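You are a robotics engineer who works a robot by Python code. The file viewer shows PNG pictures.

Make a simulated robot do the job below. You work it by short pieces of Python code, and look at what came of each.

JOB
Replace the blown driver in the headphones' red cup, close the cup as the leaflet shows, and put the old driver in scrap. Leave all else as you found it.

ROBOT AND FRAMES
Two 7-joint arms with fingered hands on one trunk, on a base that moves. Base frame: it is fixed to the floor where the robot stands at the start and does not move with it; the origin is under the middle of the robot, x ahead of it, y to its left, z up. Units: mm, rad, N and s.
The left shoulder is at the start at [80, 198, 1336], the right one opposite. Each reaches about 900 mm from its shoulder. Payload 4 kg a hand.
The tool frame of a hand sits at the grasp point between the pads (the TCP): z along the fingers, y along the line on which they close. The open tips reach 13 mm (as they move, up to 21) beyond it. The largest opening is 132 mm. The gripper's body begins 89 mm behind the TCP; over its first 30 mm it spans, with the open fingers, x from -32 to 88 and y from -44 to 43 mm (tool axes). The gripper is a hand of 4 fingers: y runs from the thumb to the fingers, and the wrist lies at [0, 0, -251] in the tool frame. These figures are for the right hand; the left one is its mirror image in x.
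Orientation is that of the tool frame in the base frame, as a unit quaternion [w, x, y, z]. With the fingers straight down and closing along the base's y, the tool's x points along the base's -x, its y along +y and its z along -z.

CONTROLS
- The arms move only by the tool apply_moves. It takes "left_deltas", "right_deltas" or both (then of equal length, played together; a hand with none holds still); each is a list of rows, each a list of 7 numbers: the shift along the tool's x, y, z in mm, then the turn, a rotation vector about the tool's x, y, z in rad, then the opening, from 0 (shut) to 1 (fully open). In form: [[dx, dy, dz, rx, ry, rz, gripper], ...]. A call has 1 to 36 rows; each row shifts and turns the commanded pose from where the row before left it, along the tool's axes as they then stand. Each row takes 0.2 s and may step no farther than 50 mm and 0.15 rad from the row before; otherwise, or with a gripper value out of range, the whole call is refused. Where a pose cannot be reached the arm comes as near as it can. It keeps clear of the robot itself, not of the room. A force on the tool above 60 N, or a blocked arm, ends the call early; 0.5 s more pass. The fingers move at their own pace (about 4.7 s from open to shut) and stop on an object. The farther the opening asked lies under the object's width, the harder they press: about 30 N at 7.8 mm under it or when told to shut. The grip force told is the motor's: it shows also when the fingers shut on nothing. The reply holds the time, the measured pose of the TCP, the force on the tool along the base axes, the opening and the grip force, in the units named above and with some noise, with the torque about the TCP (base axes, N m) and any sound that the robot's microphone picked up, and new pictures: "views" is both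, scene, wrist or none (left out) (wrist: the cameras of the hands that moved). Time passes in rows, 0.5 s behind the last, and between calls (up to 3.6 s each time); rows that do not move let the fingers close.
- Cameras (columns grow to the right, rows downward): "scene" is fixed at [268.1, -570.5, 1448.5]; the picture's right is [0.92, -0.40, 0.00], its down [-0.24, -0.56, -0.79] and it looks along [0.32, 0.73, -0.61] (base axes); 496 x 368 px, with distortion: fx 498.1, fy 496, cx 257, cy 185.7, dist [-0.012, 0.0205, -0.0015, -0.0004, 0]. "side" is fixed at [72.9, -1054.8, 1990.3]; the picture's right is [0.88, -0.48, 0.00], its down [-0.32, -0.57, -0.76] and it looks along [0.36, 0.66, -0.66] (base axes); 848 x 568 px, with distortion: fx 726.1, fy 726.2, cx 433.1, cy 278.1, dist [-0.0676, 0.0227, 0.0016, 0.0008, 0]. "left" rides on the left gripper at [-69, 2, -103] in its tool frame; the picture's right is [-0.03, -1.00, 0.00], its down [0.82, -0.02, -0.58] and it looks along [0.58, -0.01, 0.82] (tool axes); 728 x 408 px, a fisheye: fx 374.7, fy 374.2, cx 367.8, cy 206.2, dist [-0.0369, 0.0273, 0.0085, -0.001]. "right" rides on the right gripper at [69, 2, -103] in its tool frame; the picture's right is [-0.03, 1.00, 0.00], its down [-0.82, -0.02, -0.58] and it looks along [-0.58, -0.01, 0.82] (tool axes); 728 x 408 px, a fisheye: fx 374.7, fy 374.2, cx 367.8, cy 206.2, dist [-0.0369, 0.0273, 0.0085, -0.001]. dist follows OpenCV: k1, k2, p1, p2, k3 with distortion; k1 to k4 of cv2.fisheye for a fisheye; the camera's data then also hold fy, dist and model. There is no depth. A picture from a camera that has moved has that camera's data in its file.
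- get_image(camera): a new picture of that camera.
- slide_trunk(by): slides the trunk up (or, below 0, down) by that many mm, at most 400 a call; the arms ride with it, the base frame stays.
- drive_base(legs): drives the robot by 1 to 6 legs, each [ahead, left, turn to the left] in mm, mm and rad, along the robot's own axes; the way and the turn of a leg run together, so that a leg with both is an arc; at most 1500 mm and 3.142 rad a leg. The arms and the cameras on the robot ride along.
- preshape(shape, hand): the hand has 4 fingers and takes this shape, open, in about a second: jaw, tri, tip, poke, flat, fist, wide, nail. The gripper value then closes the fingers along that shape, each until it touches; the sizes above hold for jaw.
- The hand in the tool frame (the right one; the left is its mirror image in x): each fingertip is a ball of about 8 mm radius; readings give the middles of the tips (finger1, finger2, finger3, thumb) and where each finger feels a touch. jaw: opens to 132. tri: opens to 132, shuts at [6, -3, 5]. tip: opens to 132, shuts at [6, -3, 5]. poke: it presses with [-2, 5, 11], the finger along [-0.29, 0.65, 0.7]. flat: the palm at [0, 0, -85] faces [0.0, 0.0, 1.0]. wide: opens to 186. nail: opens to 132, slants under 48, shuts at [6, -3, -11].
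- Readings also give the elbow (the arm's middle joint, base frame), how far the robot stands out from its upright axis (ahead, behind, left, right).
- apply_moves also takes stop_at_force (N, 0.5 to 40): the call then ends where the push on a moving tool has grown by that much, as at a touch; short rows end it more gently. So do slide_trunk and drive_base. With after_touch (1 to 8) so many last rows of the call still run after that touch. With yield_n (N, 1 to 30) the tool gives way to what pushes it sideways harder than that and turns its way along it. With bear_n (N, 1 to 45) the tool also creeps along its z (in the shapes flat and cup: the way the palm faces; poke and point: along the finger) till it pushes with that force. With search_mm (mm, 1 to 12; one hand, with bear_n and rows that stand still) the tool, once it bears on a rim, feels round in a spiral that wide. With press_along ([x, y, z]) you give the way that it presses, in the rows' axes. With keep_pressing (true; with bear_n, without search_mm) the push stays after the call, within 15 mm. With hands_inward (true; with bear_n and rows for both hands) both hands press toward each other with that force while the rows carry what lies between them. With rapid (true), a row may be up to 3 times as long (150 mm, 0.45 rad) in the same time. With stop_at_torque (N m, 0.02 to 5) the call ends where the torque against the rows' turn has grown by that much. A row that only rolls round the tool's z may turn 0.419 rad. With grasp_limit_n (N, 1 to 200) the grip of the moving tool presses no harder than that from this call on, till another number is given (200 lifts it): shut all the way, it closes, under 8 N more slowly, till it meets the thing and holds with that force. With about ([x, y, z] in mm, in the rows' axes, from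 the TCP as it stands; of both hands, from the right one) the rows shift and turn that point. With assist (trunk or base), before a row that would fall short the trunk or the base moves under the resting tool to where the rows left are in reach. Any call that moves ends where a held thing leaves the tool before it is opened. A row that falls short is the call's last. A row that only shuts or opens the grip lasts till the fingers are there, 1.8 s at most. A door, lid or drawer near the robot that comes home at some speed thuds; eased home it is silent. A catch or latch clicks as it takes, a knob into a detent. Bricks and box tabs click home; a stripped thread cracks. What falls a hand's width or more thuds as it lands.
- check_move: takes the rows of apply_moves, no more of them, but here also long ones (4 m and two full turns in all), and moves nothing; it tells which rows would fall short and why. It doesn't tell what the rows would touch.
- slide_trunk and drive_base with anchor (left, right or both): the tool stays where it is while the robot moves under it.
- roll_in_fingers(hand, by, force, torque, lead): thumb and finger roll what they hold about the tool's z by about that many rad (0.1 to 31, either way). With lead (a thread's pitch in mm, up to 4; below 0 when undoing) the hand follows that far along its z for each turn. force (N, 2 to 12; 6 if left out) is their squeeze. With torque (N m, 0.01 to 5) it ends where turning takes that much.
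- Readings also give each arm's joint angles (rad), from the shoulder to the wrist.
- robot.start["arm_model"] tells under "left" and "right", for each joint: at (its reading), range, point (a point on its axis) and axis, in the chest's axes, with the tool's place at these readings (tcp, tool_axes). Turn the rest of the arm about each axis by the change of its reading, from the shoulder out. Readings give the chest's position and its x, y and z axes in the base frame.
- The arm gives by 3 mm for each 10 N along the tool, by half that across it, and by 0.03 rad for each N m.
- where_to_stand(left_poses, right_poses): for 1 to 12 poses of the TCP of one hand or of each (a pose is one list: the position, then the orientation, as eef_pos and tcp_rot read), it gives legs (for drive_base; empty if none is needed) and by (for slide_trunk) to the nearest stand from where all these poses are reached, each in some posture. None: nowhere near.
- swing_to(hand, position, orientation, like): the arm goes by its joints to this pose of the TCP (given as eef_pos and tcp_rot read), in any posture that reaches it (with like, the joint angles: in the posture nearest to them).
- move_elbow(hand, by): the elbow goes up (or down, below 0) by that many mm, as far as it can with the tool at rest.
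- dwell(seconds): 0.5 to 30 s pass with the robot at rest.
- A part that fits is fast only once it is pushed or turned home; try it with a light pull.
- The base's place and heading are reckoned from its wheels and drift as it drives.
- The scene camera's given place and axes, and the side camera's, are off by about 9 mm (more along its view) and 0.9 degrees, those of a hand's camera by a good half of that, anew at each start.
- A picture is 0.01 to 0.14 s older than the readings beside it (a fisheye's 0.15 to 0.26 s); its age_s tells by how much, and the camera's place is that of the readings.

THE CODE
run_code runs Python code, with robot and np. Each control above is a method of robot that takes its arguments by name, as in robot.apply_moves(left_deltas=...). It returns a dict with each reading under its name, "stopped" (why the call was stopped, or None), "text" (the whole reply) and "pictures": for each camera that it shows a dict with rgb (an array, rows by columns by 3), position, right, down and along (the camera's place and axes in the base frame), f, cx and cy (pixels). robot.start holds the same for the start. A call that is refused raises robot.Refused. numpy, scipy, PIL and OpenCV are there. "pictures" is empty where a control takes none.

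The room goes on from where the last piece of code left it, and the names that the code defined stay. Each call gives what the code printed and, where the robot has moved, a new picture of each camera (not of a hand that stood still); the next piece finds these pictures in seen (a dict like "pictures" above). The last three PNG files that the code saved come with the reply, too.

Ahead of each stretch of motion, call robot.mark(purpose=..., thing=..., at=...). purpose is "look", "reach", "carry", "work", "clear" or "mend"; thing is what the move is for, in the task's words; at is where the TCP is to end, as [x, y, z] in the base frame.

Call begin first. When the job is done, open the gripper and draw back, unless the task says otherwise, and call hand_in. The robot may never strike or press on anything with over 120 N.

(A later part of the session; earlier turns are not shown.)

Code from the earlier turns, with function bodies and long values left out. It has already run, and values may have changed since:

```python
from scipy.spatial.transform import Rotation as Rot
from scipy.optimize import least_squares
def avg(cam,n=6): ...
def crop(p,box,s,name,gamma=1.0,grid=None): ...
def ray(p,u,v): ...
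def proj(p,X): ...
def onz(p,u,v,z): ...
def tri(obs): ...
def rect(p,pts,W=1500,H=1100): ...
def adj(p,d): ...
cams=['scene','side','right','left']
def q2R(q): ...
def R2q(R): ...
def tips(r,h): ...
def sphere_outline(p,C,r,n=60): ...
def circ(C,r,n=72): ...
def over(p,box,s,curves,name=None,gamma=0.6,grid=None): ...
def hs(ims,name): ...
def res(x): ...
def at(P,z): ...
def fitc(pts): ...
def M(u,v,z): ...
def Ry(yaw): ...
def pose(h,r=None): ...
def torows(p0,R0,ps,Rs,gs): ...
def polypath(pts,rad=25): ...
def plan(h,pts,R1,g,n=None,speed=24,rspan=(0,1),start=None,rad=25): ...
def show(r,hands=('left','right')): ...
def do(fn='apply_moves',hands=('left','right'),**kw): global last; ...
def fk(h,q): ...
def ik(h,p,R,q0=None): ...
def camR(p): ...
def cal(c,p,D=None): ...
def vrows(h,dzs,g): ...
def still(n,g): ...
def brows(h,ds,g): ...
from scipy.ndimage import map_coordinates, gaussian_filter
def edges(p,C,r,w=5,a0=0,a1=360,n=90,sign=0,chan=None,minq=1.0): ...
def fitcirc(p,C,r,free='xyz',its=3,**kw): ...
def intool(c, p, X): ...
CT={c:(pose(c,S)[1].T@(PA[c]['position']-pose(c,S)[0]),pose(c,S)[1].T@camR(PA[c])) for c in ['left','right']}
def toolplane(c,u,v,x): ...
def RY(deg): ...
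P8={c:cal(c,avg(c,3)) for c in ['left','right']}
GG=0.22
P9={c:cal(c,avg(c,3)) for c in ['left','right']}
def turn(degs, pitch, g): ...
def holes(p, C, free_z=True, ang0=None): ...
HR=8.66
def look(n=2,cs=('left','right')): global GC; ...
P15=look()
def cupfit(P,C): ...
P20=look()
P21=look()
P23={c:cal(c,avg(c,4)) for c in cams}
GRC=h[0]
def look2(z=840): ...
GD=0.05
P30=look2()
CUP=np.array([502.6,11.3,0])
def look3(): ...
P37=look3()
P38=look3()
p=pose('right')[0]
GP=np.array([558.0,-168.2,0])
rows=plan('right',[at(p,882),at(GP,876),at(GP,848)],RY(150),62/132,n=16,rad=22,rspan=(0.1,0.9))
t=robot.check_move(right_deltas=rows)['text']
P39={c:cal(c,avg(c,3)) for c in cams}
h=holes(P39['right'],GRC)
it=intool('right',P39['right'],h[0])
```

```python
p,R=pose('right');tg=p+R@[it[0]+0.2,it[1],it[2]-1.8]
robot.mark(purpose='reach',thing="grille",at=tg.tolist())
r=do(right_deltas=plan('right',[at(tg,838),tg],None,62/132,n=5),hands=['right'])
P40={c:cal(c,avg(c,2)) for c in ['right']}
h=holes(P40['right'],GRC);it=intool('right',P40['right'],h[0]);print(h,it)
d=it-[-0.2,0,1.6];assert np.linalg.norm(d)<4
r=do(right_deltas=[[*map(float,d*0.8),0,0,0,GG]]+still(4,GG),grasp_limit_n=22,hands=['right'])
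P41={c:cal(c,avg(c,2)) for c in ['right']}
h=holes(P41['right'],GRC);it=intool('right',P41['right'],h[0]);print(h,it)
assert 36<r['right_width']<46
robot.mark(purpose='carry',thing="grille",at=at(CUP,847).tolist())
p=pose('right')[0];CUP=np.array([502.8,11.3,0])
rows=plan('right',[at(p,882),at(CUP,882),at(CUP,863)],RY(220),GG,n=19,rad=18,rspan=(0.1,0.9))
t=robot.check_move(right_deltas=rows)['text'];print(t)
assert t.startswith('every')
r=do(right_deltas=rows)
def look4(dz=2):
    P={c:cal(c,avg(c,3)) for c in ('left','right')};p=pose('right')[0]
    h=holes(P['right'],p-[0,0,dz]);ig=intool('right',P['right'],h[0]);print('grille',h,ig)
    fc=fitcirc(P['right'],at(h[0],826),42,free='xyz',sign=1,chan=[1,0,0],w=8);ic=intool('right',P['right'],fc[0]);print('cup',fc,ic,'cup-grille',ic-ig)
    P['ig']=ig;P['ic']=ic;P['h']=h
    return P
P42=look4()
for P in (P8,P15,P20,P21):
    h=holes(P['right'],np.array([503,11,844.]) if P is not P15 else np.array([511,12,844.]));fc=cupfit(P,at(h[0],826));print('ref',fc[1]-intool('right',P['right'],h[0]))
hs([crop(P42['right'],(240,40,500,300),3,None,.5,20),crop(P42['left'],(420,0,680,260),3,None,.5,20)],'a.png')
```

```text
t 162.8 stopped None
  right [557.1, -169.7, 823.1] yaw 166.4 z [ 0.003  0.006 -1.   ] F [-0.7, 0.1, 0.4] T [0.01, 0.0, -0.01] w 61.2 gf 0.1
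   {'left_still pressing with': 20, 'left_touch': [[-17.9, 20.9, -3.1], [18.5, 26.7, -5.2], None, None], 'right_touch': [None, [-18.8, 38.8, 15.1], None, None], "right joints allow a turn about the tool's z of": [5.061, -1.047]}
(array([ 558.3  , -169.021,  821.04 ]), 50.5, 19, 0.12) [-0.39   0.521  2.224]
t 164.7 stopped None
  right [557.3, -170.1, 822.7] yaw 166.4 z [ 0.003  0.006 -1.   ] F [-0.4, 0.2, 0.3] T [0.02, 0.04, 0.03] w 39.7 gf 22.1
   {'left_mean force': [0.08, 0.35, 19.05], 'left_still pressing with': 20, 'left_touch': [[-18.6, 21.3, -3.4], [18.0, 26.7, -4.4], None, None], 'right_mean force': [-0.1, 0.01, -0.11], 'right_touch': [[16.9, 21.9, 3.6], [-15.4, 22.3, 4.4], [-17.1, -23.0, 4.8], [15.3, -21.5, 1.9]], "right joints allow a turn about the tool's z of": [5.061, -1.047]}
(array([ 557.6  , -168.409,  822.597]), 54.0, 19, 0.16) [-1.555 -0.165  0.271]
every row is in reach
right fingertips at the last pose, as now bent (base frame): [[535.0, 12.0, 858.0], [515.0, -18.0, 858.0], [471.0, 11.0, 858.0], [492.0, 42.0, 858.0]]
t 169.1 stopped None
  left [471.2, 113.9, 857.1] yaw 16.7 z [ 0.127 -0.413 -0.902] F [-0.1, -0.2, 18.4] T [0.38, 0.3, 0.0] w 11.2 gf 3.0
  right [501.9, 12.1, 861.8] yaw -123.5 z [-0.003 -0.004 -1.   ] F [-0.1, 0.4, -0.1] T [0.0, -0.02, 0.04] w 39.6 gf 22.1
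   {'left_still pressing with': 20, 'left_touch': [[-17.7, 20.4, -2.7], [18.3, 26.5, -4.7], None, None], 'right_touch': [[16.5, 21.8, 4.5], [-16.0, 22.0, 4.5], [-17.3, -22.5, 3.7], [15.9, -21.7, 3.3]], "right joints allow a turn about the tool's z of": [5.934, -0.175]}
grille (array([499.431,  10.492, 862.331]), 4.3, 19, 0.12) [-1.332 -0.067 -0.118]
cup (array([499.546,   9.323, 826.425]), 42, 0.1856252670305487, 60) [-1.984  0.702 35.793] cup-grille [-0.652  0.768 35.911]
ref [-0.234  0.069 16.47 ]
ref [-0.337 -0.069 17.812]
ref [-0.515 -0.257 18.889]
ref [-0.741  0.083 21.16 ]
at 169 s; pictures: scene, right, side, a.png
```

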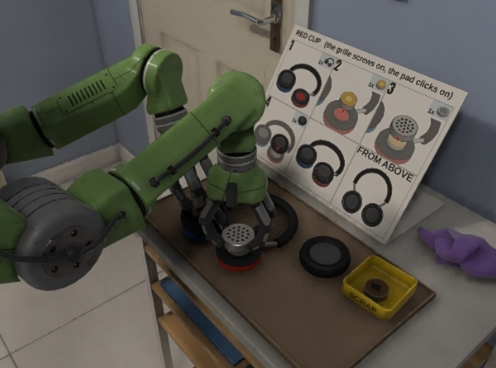

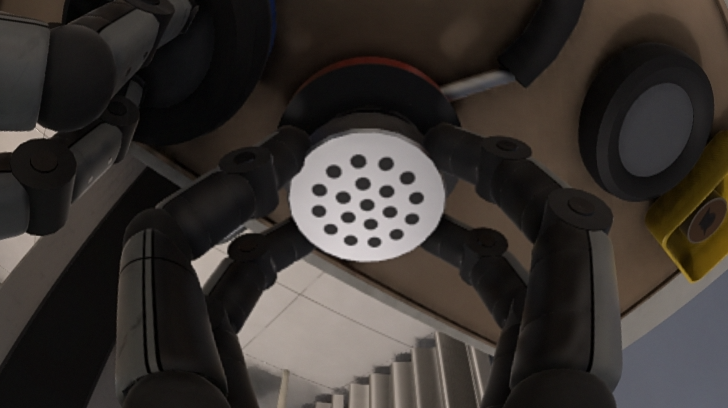

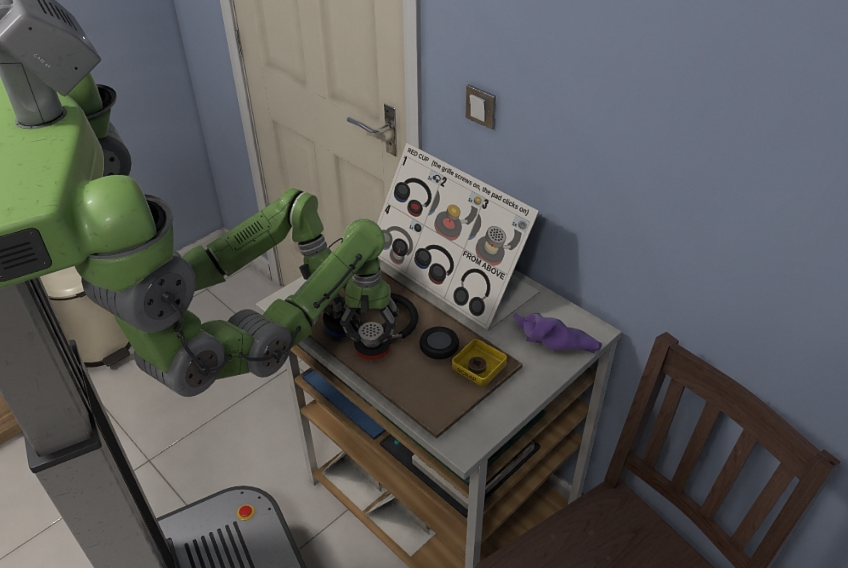

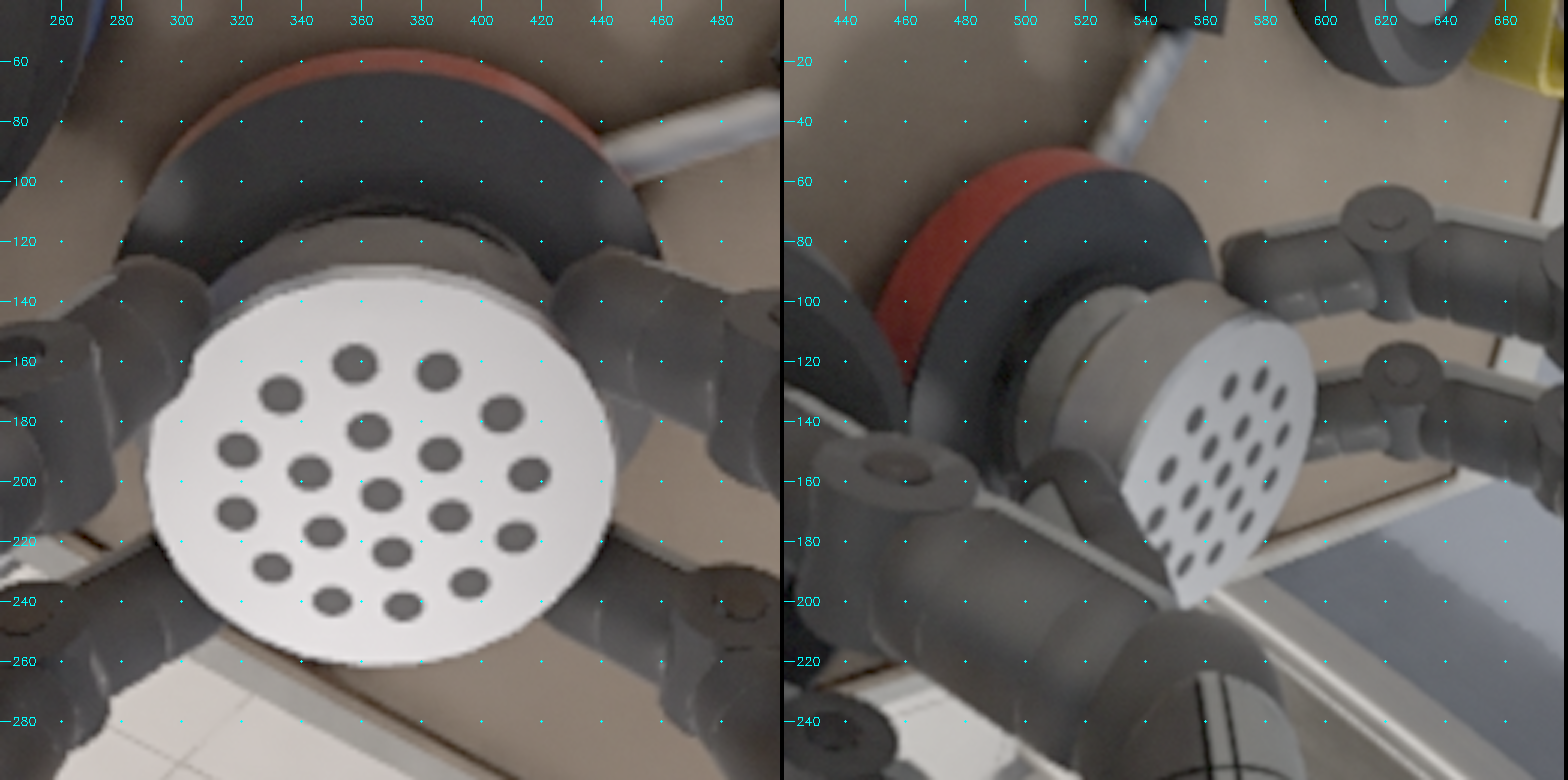

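```python
def holes6(p,C):
    h=holes(p,C);c=h[0];a0=np.radians(h[1])
    g=p['rgb'].mean(2).astype(np.float32)
    a=a0+np.r_[0,np.arange(6)*np.pi/3,np.arange(12)*np.pi/6];rr=np.r_[0,[HR]*6,[2*HR]*12]
    L=np.stack([rr*np.cos(a),rr*np.sin(a),0*a],1);xs=np.arange(-3.8,3.81,.1);X,Y=np.meshgrid(xs,xs);m=X**2+Y**2<3.7**2;uv=[]
    for l in L:
        q=c+l
        for k in range(2):
            W=np.stack([X[m]+q[0],Y[m]+q[1],0*X[m]+q[2]],1);v=map_coordinates(g,proj(p,W)[:,::-1].T,order=1)
            lo,hi=np.percentile(v,10),np.percentile(v,85);w=np.clip(((hi-v)/(hi-lo)-0.3)/0.4,0,1);q=(W*w[:,None]).sum(0)/w.sum()
        uv.append(proj(p,q)[0])
    uv=np.array(uv)
    def f(x):
        LL=L.copy();LL[1:7]*=x[6]
        return (proj(p,x[:3]+Rot.from_rotvec(x[3:6]).apply(LL))-uv).ravel()
    s=least_squares(f,[*c,0,0,0,1]);n=Rot.from_rotvec(s.x[3:6]).apply([0,0,1.])
    return dict(c=s.x[:3],n=n,nt=CT['right'][1]@camR(p).T@n,ct=intool('right',p,s.x[:3]),res=round(float(s.fun.std()),3))
for nm,P,c in [('8',P8,[503,11,843.]),('9',P9,[503,11,843.]),('20',P20,[503,10,845.]),('21',P21,[502,11,846.]),('40',P40,GRC),('41',P41,GRC),('42',P42,[500,11,862.])]:
    print(nm,holes6(P['right'],np.array(c)))
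```

```text
8 {'c': array([503.62 ,  10.274, 842.577]), 'n': array([ 0.002, -0.002,  1.   ]), 'nt': array([-0.009,  0.003, -1.   ]), 'ct': array([ 0.002, -0.115,  1.944]), 'res': 0.151}
9 {'c': array([503.719,  10.303, 842.112]), 'n': array([0.002, 0.002, 1.   ]), 'nt': array([-0.006,  0.004, -1.   ]), 'ct': array([ 0.277,  0.055, -0.28 ]), 'res': 0.163}
20 {'c': array([503.918,   9.178, 844.728]), 'n': array([-0.   ,  0.004,  1.   ]), 'nt': array([ 0.003,  0.008, -1.   ]), 'ct': array([-0.435, -0.049, -0.114]), 'res': 0.102}
21 {'c': array([501.669,  11.261, 846.842]), 'n': array([-0.001, -0.006,  1.   ]), 'nt': array([-0.001,  0.006, -1.   ]), 'ct': array([-0.437,  0.114, -0.381]), 'res': 0.118}
40 {'c': array([ 558.424, -169.077,  821.235]), 'n': array([-0.008, -0.002,  1.   ]), 'nt': array([-0.009, -0.003, -1.   ]), 'ct': array([-0.256,  0.544,  2.029]), 'res': 0.155}
41 {'c': array([ 557.727, -168.458,  822.805]), 'n': array([-0.011, -0.003,  1.   ]), 'nt': array([-0.011, -0.001, -1.   ]), 'ct': array([-1.42 , -0.148,  0.063]), 'res': 0.139}
42 {'c': array([499.388,  10.431, 862.22 ]), 'n': array([0.002, 0.002, 1.   ]), 'nt': array([-0.004, -0.   , -1.   ]), 'ct': array([-1.405, -0.069, -0.006]), 'res': 0.11}
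at 169 s; pictures: none, as the robot has not moved
```

```python
r=do(right_deltas=[[0,0.3,2,0,0,0,GG],[0,0.4,3.5,0,0,0,GG],[0,0,3.5,0,0,0,GG],[0,0,2,0,0,0,GG]],hands=['right'],stop_at_force=2.5)
P43=look4(0);d=P43['ic']-P43['ig']-[-0.7,0,19.5];print(d)
if not r['stopped']:
    r=do(right_deltas=[[d[0]*.8,d[1]*.8,1.5,0,0,0,GG]]+[[0,0,1.2,0,0,0,GG]]*8,hands=['right'],stop_at_force=2.5)
P44=look4(0)
hs([crop(P44['right'],(240,40,500,300),3,None,.5,20),crop(P44['left'],(420,0,680,260),3,None,.5,20)],'a.png')
```

```text
t 172.7 stopped None
  right [503.8, 11.4, 850.6] yaw -123.7 z [-0.004 -0.002 -1.   ] F [0.0, -0.2, 1.0] T [-0.02, -0.02, 0.03] w 39.7 gf 21.8
   {'left_still pressing with': 20, 'left_touch': [[-18.2, 21.2, -2.6], [17.9, 26.7, -4.7], None, None], 'right_touch': [[17.2, 21.9, 4.6], [-16.3, 22.1, 3.9], [-17.7, -23.2, 4.0], [16.0, -22.3, 3.2]], "right joints allow a turn about the tool's z of": [5.934, -0.175]}
grille (array([507.137,   6.847, 858.671]), 3.5, 19, 7.78) [ 0.43   7.946 -7.069]
cup (array([505.405,   9.322, 828.809]), 42, 0.6817635829738293, 43) [ 1.622  5.15  22.789] cup-grille [ 1.192 -2.796 29.858]
[ 1.892 -2.796 10.358]
t 175.1 stopped stopped in row 7 (right hand): the force on the tool changed by as much as was asked; the commanded pose now lies on the row's line, as far along as the tool got
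  right [502.5, 14.4, 845.5] yaw -123.7 z [-0.003 -0.004 -1.   ] F [0.2, -0.8, 1.6] T [-0.03, 0.03, -0.02] w 39.7 gf 21.6
   {'left_still pressing with': 20, 'left_touch': [[-17.7, 20.3, -3.3], [18.3, 26.3, -5.2], None, None], 'right_touch': [[16.8, 22.3, 3.9], [-15.8, 21.8, 3.8], [-17.0, -23.0, 4.1], [16.3, -22.0, 3.8]], "right joints allow a turn about the tool's z of": [5.934, -0.175], 'stopped in row 7 (right hand)': "the force on the tool changed by as much as was asked; the commanded pose now lies on the row's line, as far along as the tool got"}
grille (array([499.941,  12.14 , 846.337]), 4.4, 19, 0.12) [-1.496 -0.134 -0.092]
cup (array([499.573,   8.394, 825.023]), 42, 0.16603632951360936, 68) [-4.714  1.647 21.236] cup-grille [-3.218  1.782 21.328]
at 175 s; pictures: scene, right, side, a.png
```

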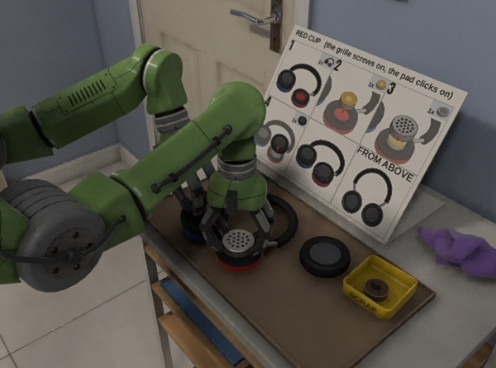

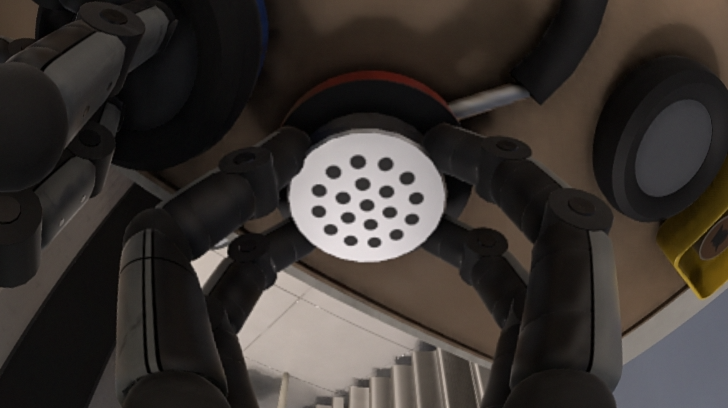

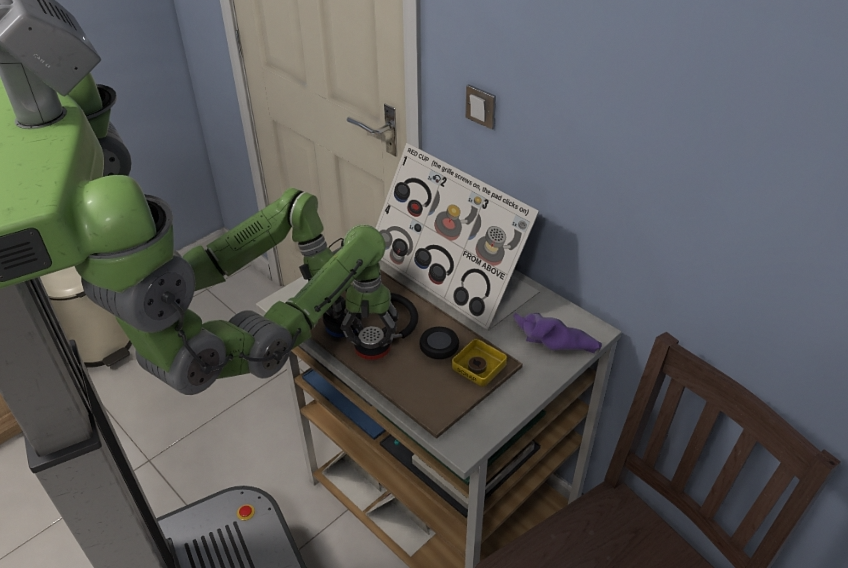

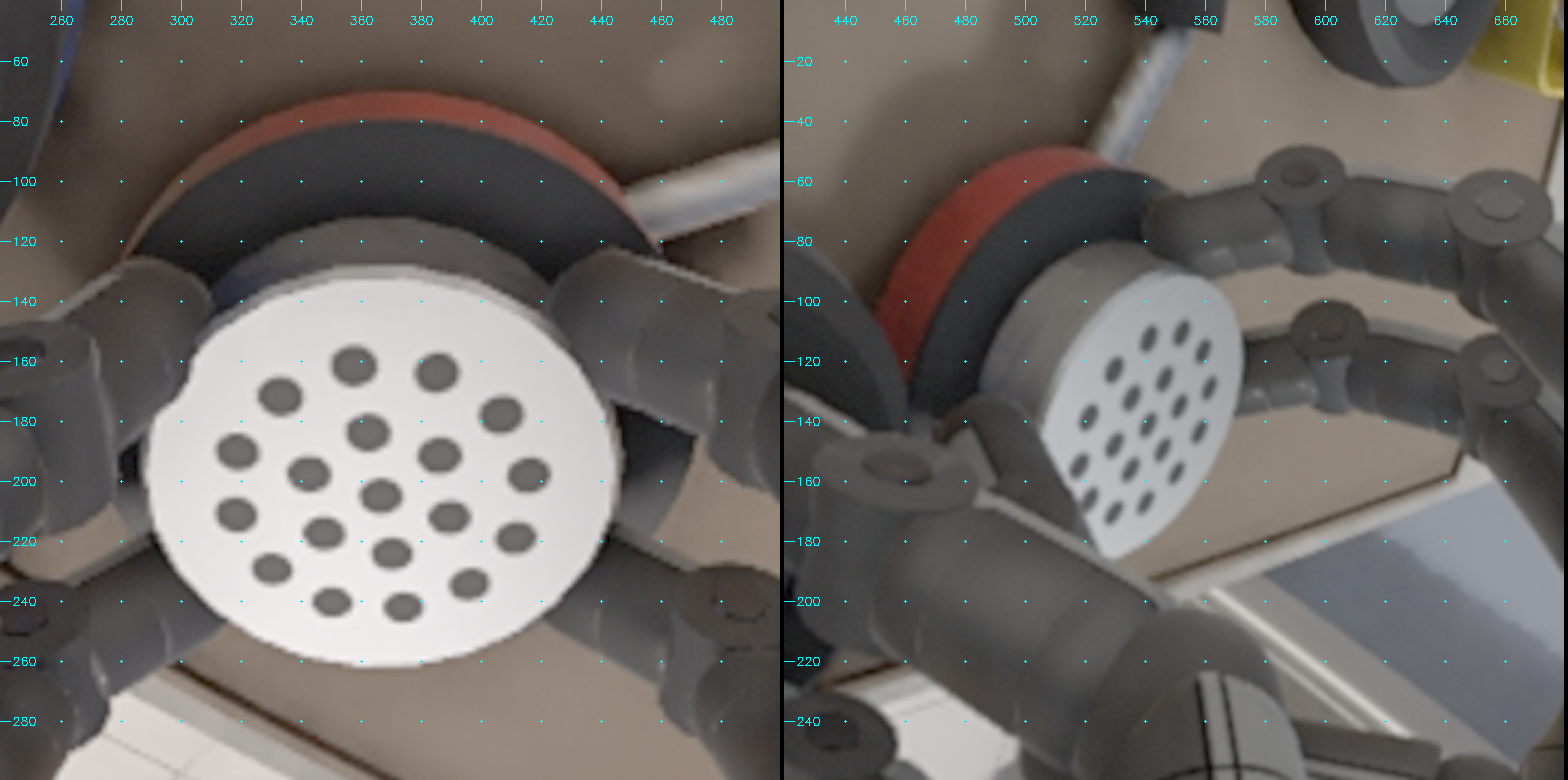

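```python
_holes=holes
def holes(p,C,**k):
    best=None
    for dx,dy in [(0,0),(5,0),(-5,0),(0,5),(0,-5),(8,8),(-8,8),(8,-8),(-8,-8)]:
        h=_holes(p,np.array(C,float)+[dx,dy,0])
        if h and (best is None or h[3]<best[3]):best=h
        if best and best[3]<0.4 and best[2]>=12:break
    return best
robot.mark(purpose='mend',thing="grille (centre it)",at=(pose('right')[0]+pose('right')[1]@[-2.5,1.8,0]).tolist())
r=do(right_deltas=[[0,0,-1.8,0,0,0,GG],[-1.25,0.9,0,0,0,0,GG],[-1.25,0.9,0,0,0,0,GG]],hands=['right'])
P45=look4(0)
```

```text
t 176.5 stopped None
  right [502.0, 11.2, 847.6] yaw -123.7 z [-0.004 -0.002 -1.   ] F [0.0, -0.2, 0.1] T [-0.01, 0.0, 0.04] w 39.7 gf 21.4
   {'left_still pressing with': 20, 'left_touch': [[-17.9, 20.6, -3.1], [17.3, 26.4, -5.1], None, None], 'right_touch': [[17.1, 22.2, 3.9], [-15.8, 22.5, 3.6], [-17.1, -22.5, 3.6], [16.5, -21.3, 3.8]], "right joints allow a turn about the tool's z of": [5.934, -0.175]}
grille (array([499.124,   9.191, 848.592]), 4.6, 19, 0.12) [-1.511 -0.11  -0.083]
cup (array([500.433,   9.144, 825.37 ]), 42, 0.14097307391469727, 52) [-0.681  1.003 23.132] cup-grille [ 0.83   1.112 23.216]
at 177 s; pictures: scene, right, side
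```

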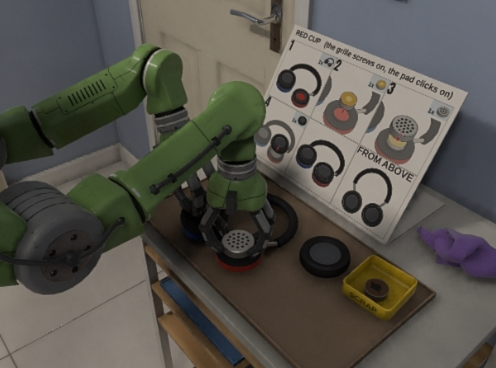

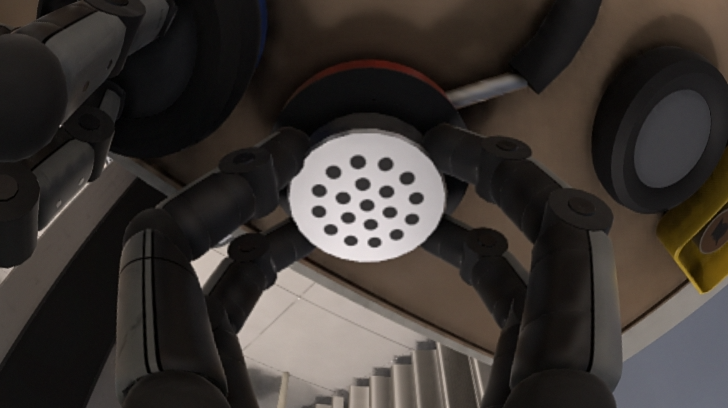

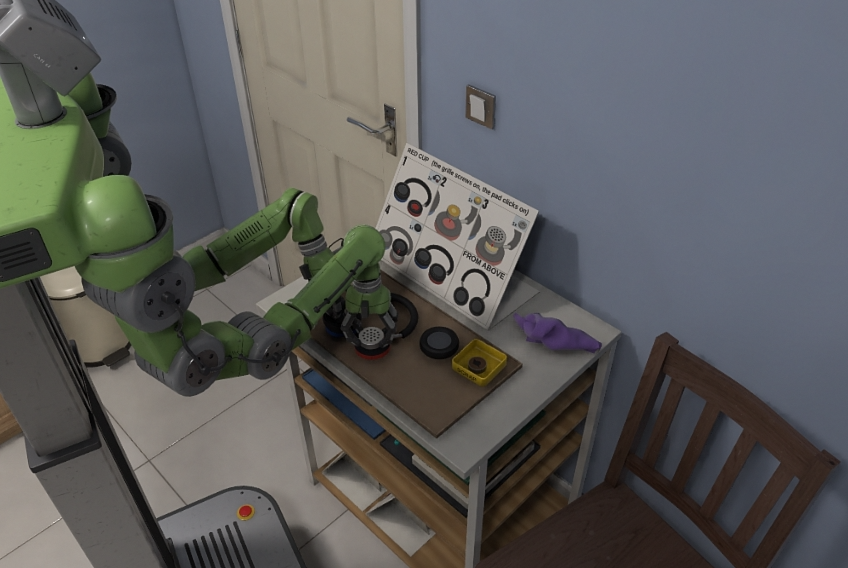

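```python
robot.mark(purpose='carry',thing="grille",at=[503.6,11.6,844.5])
r=do(right_deltas=brows('right',[[0.3,0.5,-1.5]]+[[0,0,-1.2]]*6,GG),hands=['right'],stop_at_force=2.5)
P46=look4(0)
```

```text
t 178.2 stopped stopped in row 4 (right hand): the force on the tool changed by as much as was asked; the commanded pose now lies on the row's line, as far along as the tool got
  right [501.4, 10.1, 844.5] yaw -123.5 z [-0.004 -0.002 -1.   ] F [-0.6, -0.9, 0.9] T [-0.02, 0.04, 0.0] w 40.0 gf 22.2
   {'left_still pressing with': 20, 'left_touch': [[-18.0, 21.1, -2.8], [17.6, 26.0, -6.0], None, None], 'right_touch': [[17.1, 21.9, 3.3], [-16.3, 21.9, 3.2], [-17.5, -23.0, 3.8], [16.0, -22.1, 3.9]], "right joints allow a turn about the tool's z of": [5.934, -0.175], 'stopped in row 4 (right hand)': "the force on the tool changed by as much as was asked; the commanded pose now lies on the row's line, as far along as the tool got"}
grille (array([500.437,   9.794, 844.932]), 4.8, 19, 0.12) [-1.637 -0.127 -0.043]
cup (array([500.082,   9.529, 825.284]), 42, 0.20735967087163942, 64) [-1.946 -0.265 19.607] cup-grille [-0.309 -0.139 19.65 ]
at 179 s; pictures: scene, right, side
```

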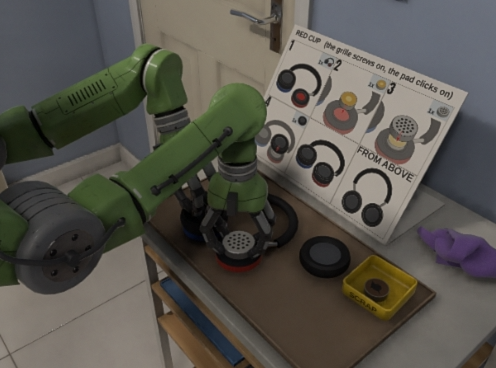

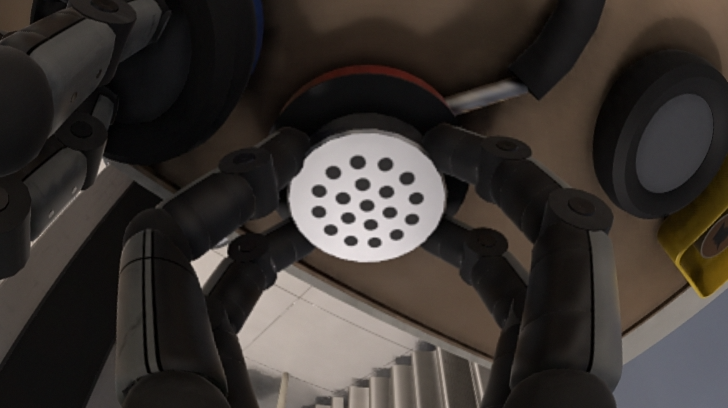

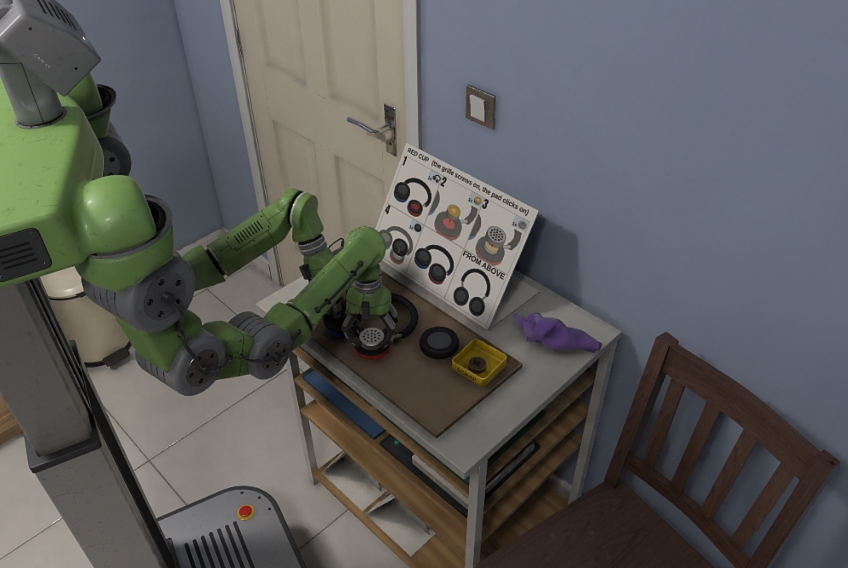

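```python
robot.mark(purpose='work',thing="grille (screw it on)",at=(pose('right')[0]-[0,0,1.3]).tolist())
r=do(right_deltas=still(1,GG)+turn([-4,-8]+[-13.5]*18+[-7,-3],0,GG),bear_n=4,stop_at_torque=0.25)
P47=look4(0);print(holes6(P47['right'],P47['h'][0]))
hs([crop(P47['right'],(240,40,500,300),3,None,.5,20),crop(P47['left'],(420,0,680,260),3,None,.5,20)],'a.png')
```

```text
t 183.7 stopped None
  left [471.3, 113.9, 857.2] yaw 16.6 z [ 0.127 -0.413 -0.902] F [0.8, -0.6, 19.4] T [0.43, 0.31, 0.0] w 11.3 gf 3.0
  right [503.1, 11.4, 843.9] yaw -28.7 z [-0.001 -0.004 -1.   ] F [-1.1, -1.5, 4.2] T [-0.01, 0.02, 0.03] w 40.0 gf 21.7
   {'left_still pressing with': 20, 'left_touch': [[-18.0, 20.3, -3.3], [18.0, 26.0, -5.1], None, None], 'right_touch': [[16.5, 22.1, 4.2], [-16.5, 22.3, 3.6], [-16.6, -22.7, 3.4], [15.8, -22.4, 4.1]], "right joints allow a turn about the tool's z of": [1.222, -4.887]}
grille (array([503.512,   8.422, 843.844]), 39.9, 19, 0.12) [-1.613 -0.12  -0.202]
cup (array([503.763,   8.271, 825.134]), 42, 0.16571146486106159, 47) [-1.869 -0.086 18.507] cup-grille [-0.256  0.034 18.709]
{'c': array([503.472,   8.441, 843.907]), 'n': array([ 0.004, -0.002,  1.   ]), 'nt': array([-0.006, -0.003, -1.   ]), 'ct': array([-1.569, -0.123, -0.266]), 'res': 0.106}
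at 184 s; pictures: scene, right, side, a.png
```

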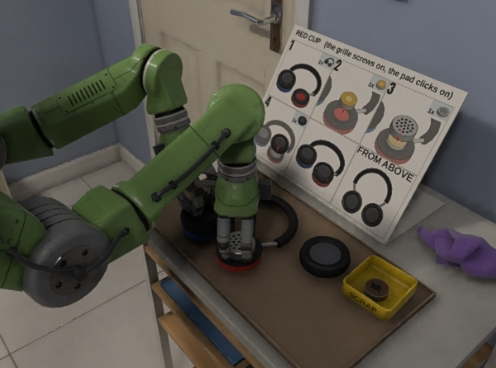

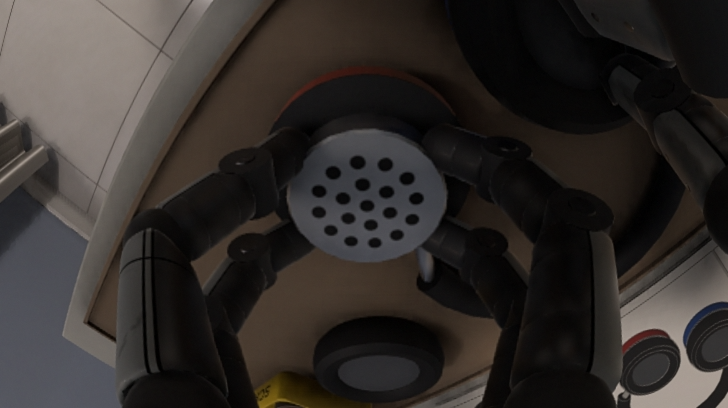

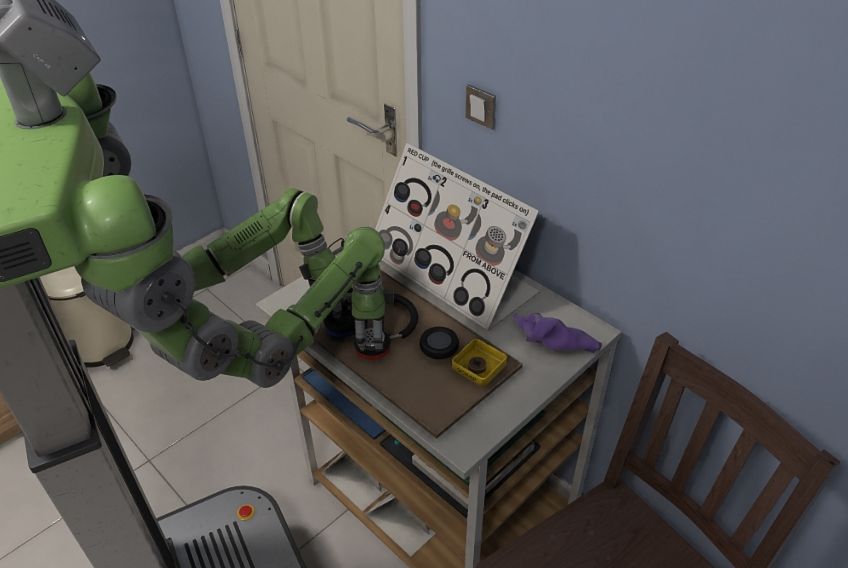

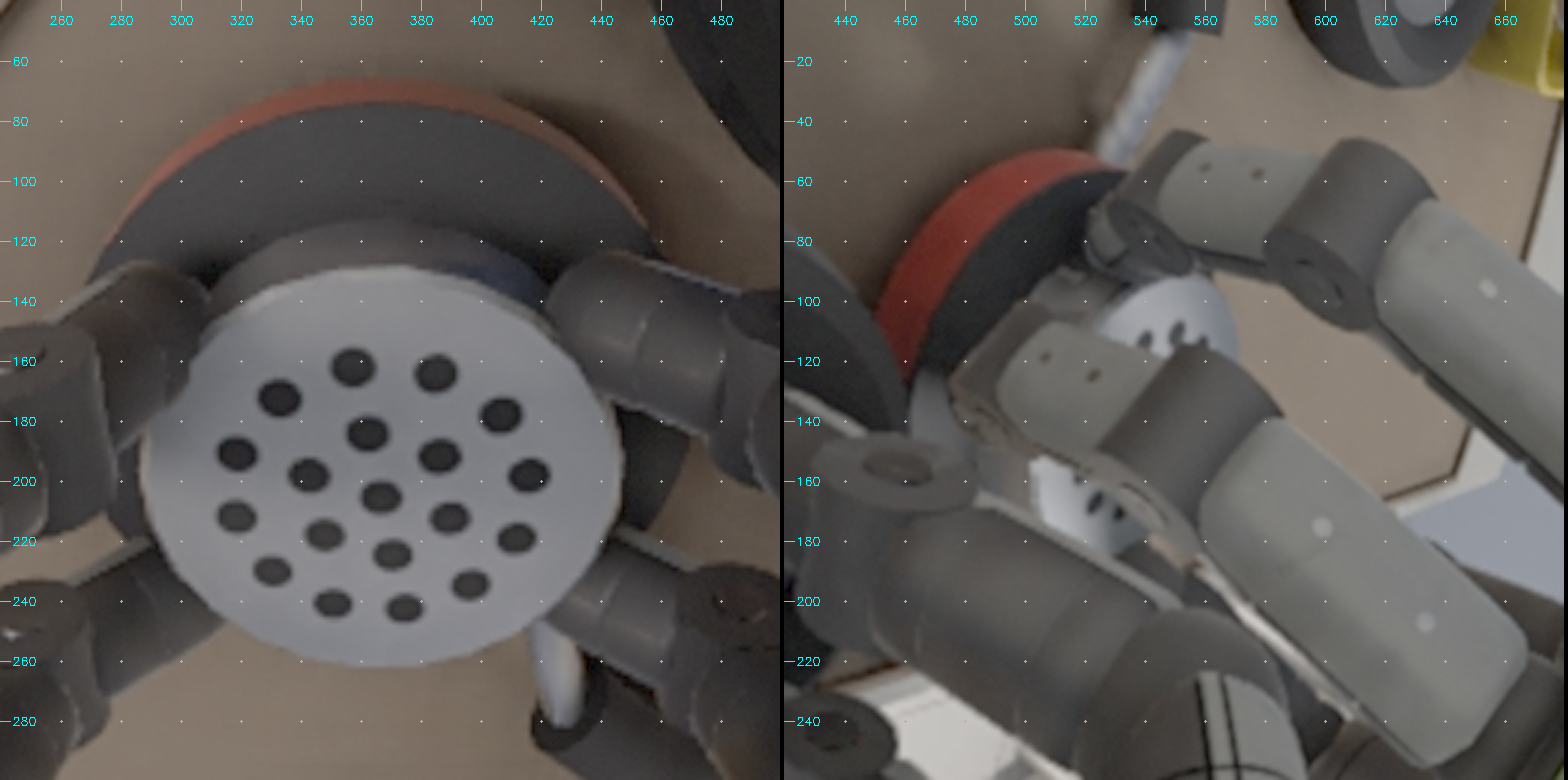

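```python
GO=62/132
robot.mark(purpose='work',thing="grille (screw it on)",at=(pose('right')[0]-[0,0,1.3]).tolist())
r=do(right_deltas=still(1,GO)+vrows('right',[2.5,2.5],GO)+turn([5,10]+[15.7]*15+[10,4.5],0,GO))
P48=look4(4)
```

```text
t 189.9 stopped None
  left [471.3, 114.0, 857.1] yaw 16.7 z [ 0.127 -0.413 -0.902] F [-0.5, 0.3, 19.3] T [0.39, 0.31, 0.01] w 11.3 gf 2.6
  right [503.9, 11.1, 847.0] yaw -123.3 z [ 0.002 -0.004 -1.   ] F [0.4, 0.0, 0.2] T [-0.02, 0.0, 0.0] w 62.0 gf 0.1
   {'left_still pressing with': 20, 'left_touch': [[-17.9, 21.1, -2.8], [17.9, 25.9, -4.8], None, None], "right joints allow a turn about the tool's z of": [5.934, -0.175]}
grille (array([499.412,   9.939, 843.308]), 39.4, 19, 0.13) [-2.025 -0.698  3.653]
cup (array([499.188,   9.67 , 824.501]), 42, 0.15315617828817096, 63) [-2.292 -0.776 22.46 ] cup-grille [-0.267 -0.078 18.807]
at 190 s; pictures: scene, right, side
```

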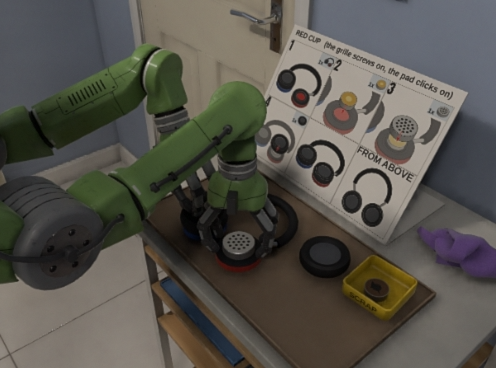

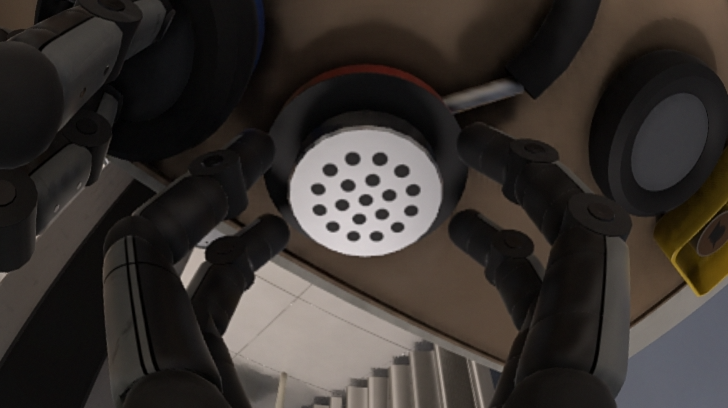

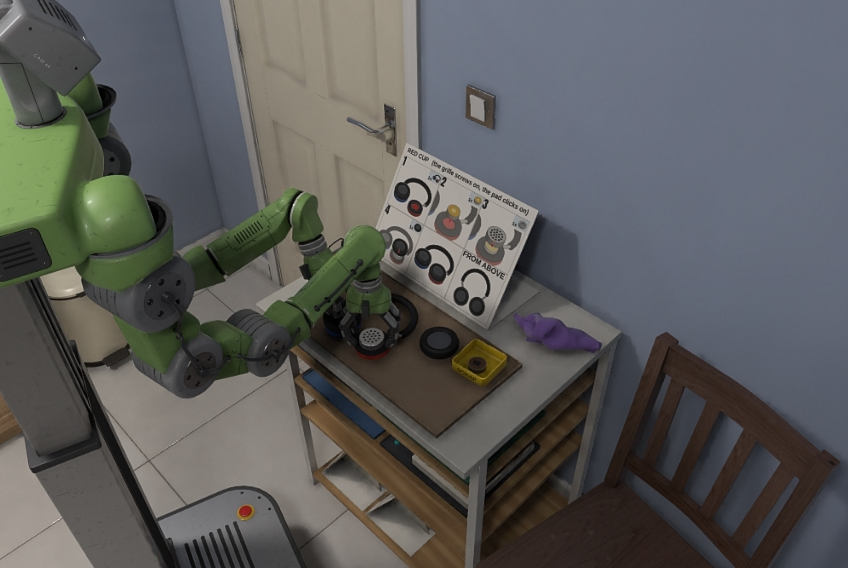

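```python
d=P48['ig']-[-1.2,0,1.0]
r=do(right_deltas=[[*map(float,d),0,0,0,GG]]+still(4,GG),grasp_limit_n=22,hands=['right'])
r=do(right_deltas=still(1,GG)+turn([-4,-8]+[-13.5]*18+[-7,-3],0,GG),bear_n=3,stop_at_torque=0.2)
P49=look4(0);print(holes6(P49['right'],P49['h'][0]))
```

```text
t 193.6 stopped None
  right [501.8, 9.4, 842.3] yaw -123.4 z [ 0.    -0.004 -1.   ] F [0.1, 0.3, -0.3] T [0.0, 0.0, 0.03] w 37.6 gf 15.2
   {'left_mean force': [-0.56, 0.38, 19.58], 'left_still pressing with': 20, 'left_touch': [[-18.3, 20.9, -2.9], [18.5, 26.3, -4.4], None, None], 'right_mean force': [-0.18, 0.03, 0.12], 'right_touch': [[15.6, 22.8, 4.9], [-16.2, 21.9, 4.7], [-16.6, -21.8, 5.0], [16.5, -21.5, 5.0]], "right joints allow a turn about the tool's z of": [5.934, -0.175]}
t 198.6 stopped stopped in row 21 (right hand): the torque grew by the amount asked; the commanded pose is now the measured one
  left [471.4, 113.9, 857.2] yaw 16.7 z [ 0.127 -0.413 -0.902] F [-0.2, 0.2, 19.8] T [0.42, 0.37, 0.0] w 11.2 gf 2.8
  right [503.2, 9.7, 841.5] yaw -9.2 z [ 0.002  0.004 -1.   ] F [0.8, -0.3, 1.8] T [0.08, -0.07, -0.15] w 38.4 gf 21.7
   {'left_still pressing with': 20, 'left_touch': [[-18.0, 20.9, -2.5], [17.8, 26.2, -4.7], None, None], 'right_touch': [[17.0, 23.1, 5.9], [-16.1, 22.9, 6.2], [-17.9, -21.8, 6.6], [15.8, -21.8, 3.7]], "right joints allow a turn about the tool's z of": [1.571, -4.538], 'stopped in row 21 (right hand)': 'the torque grew by the amount asked; the commanded pose is now the measured one'}
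grille (array([504.557,   9.83 , 843.418]), 33.6, 19, 0.13) [-0.872  0.388 -0.735]
cup (array([505.035,   9.752, 825.733]), 42, 0.1634471952467429, 54) [-1.283  0.288 16.95 ] cup-grille [-0.411 -0.1   17.686]
{'c': array([504.544,   9.835, 843.442]), 'n': array([0.003, 0.003, 1.   ]), 'nt': array([-0.007,  0.009, -1.   ]), 'ct': array([-0.859,  0.391, -0.759]), 'res': 0.113}
at 199 s; pictures: scene, right, side
```

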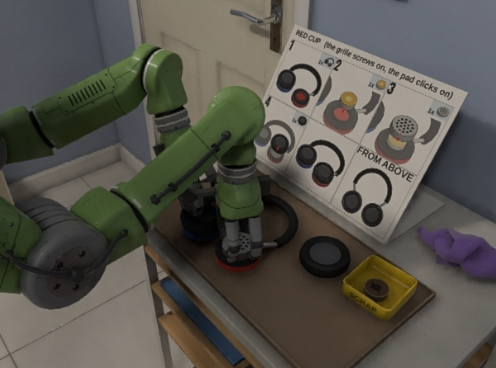

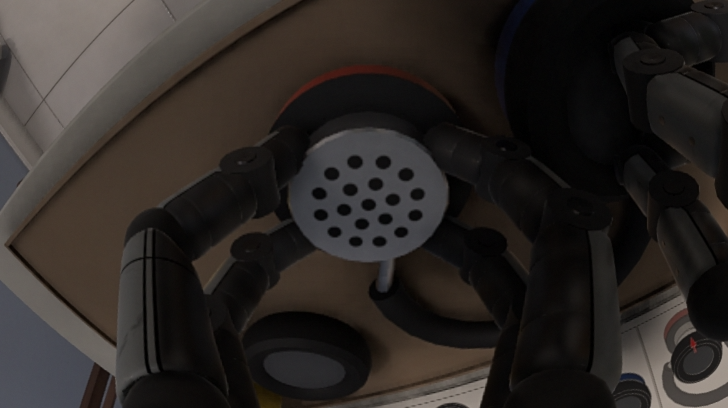

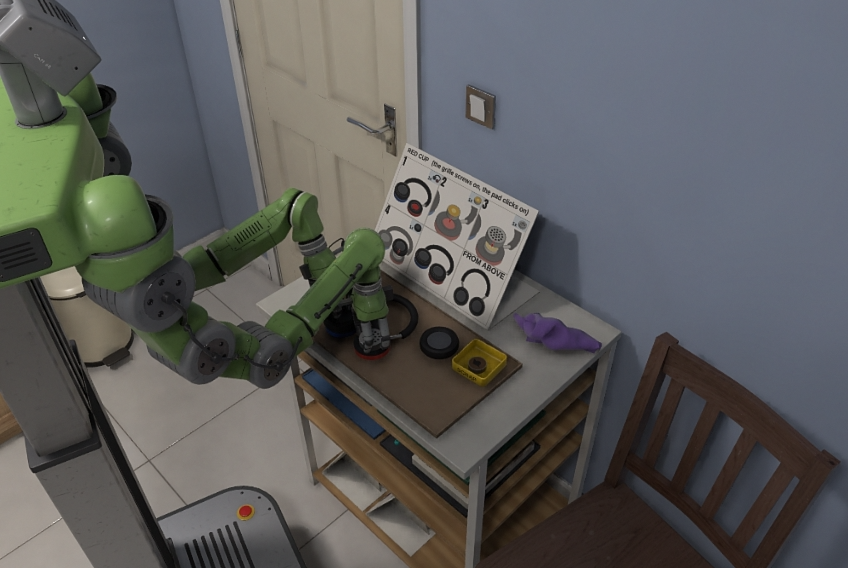

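```python
r=do(right_deltas=vrows('right',[1.0],GO)+still(1,GO)+vrows('right',[2.3,2.0],GO)+turn([5,10]+[15.4]*14+[10,4.5],0,GO))
P50=look4(4)
```

```text
t 205.7 stopped None
  left [471.3, 114.0, 857.2] yaw 16.7 z [ 0.125 -0.413 -0.902] F [-0.2, -0.8, 19.6] T [0.38, 0.34, 0.0] w 11.2 gf 2.9
  right [501.7, 10.9, 847.5] yaw -123.4 z [-0.     0.004 -1.   ] F [-0.2, -0.1, -0.1] T [0.03, -0.02, 0.01] w 62.2 gf 0.0
   {'left_still pressing with': 20, 'left_touch': [[-17.7, 20.5, -2.8], [17.8, 26.8, -4.3], None, None], "right joints allow a turn about the tool's z of": [5.934, -0.175]}
grille (array([498.658,   8.918, 842.282]), 33.6, 19, 0.13) [-1.661 -0.52   4.373]
cup (array([498.518,   8.727, 824.685]), 42, 0.18387984119512168, 64) [-1.933 -0.478 21.967] cup-grille [-0.272  0.043 17.594]
at 206 s; pictures: scene, right, side
```

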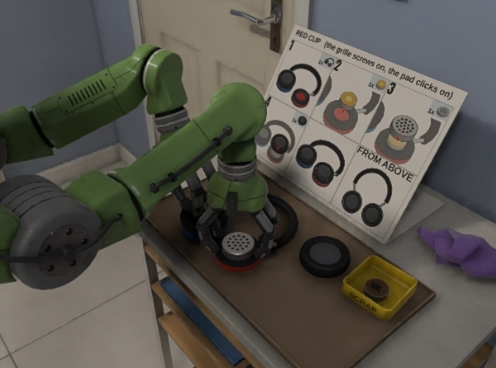

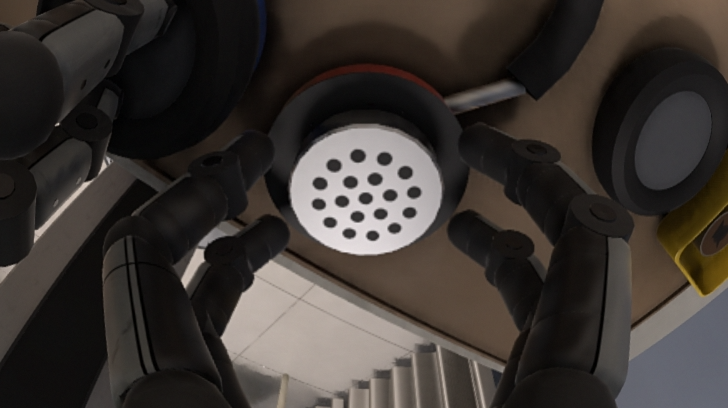

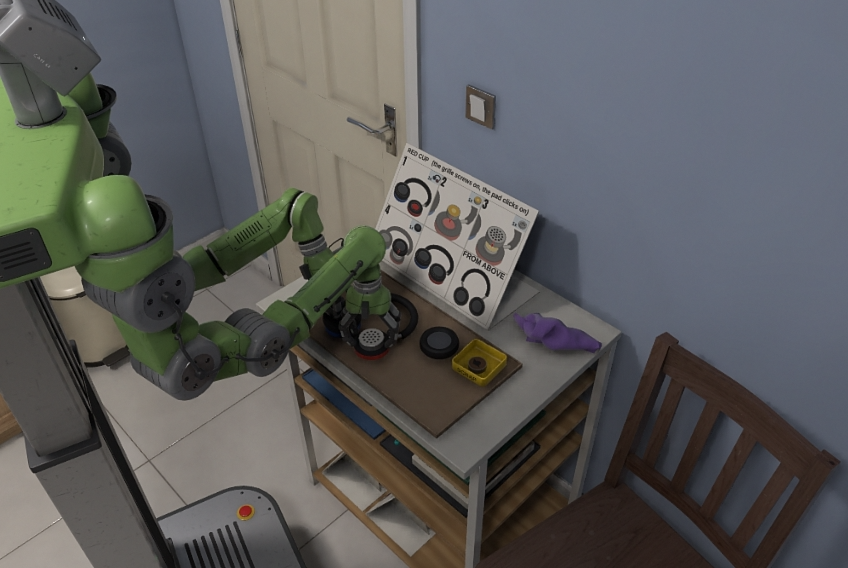

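```python
r=do(right_deltas=[[-0.3,-0.4,0.8,0,0,0,GG]]+still(4,GG),grasp_limit_n=24,hands=['right'])
P51=look4(3)
r=do(right_deltas=turn([-4,-8]+[-13]*12+[-10,-7,-4],1.75,GG),stop_at_torque=0.2)
P52=look4(3)
```

```text
t 209.8 stopped None
  right [501.3, 10.3, 846.2] yaw -123.5 z [-0.002  0.004 -1.   ] F [0.3, 1.3, 0.0] T [-0.05, 0.01, 0.01] w 41.2 gf 23.9
   {'left_mean force': [-0.21, -0.03, 19.67], 'left_still pressing with': 20, 'left_touch': [[-17.7, 20.0, -2.6], [17.8, 26.4, -5.1], None, None], 'right_mean force': [-0.28, 1.11, 0.11], 'right_touch': [[16.1, 23.6, 4.2], [-15.8, 22.0, 4.3], [-16.3, -23.6, 5.1], [17.0, -22.3, 4.0]], "right joints allow a turn about the tool's z of": [5.934, -0.175]}
grille (array([499.443,   8.654, 843.374]), 33.4, 19, 0.14) [-0.964 -0.242  3.612]
cup (array([499.202,   8.542, 826.282]), 42, 0.2558536144345851, 63) [-1.196 -0.33  20.703] cup-grille [-0.232 -0.088 17.091]
t 214.2 stopped None
  left [471.3, 113.9, 857.1] yaw 16.5 z [ 0.125 -0.413 -0.902] F [0.1, -0.8, 19.6] T [0.39, 0.37, -0.02] w 11.3 gf 3.0
  right [500.6, 9.9, 845.2] yaw 47.6 z [ 0.004 -0.    -1.   ] F [0.8, 1.1, 0.2] T [-0.02, -0.02, 0.08] w 41.3 gf 23.8
   {'left_still pressing with': 20, 'left_touch': [[-18.0, 20.7, -3.3], [18.2, 26.0, -5.1], None, None], 'right_touch': [[15.7, 23.7, 4.4], [-16.2, 22.6, 3.8], [-16.1, -22.4, 5.1], [16.3, -23.1, 4.1]], "right joints allow a turn about the tool's z of": [2.618, -3.491]}
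grille (array([503.595,  10.081, 842.283]), 25.0, 19, 0.13) [-1.215  0.09   3.613]
cup (array([503.594,  10.346, 826.52 ]), 42, 0.2885405951052675, 60) [-1.334  0.294 19.375] cup-grille [-0.119  0.204 15.762]
at 214 s; pictures: scene, right, side
```

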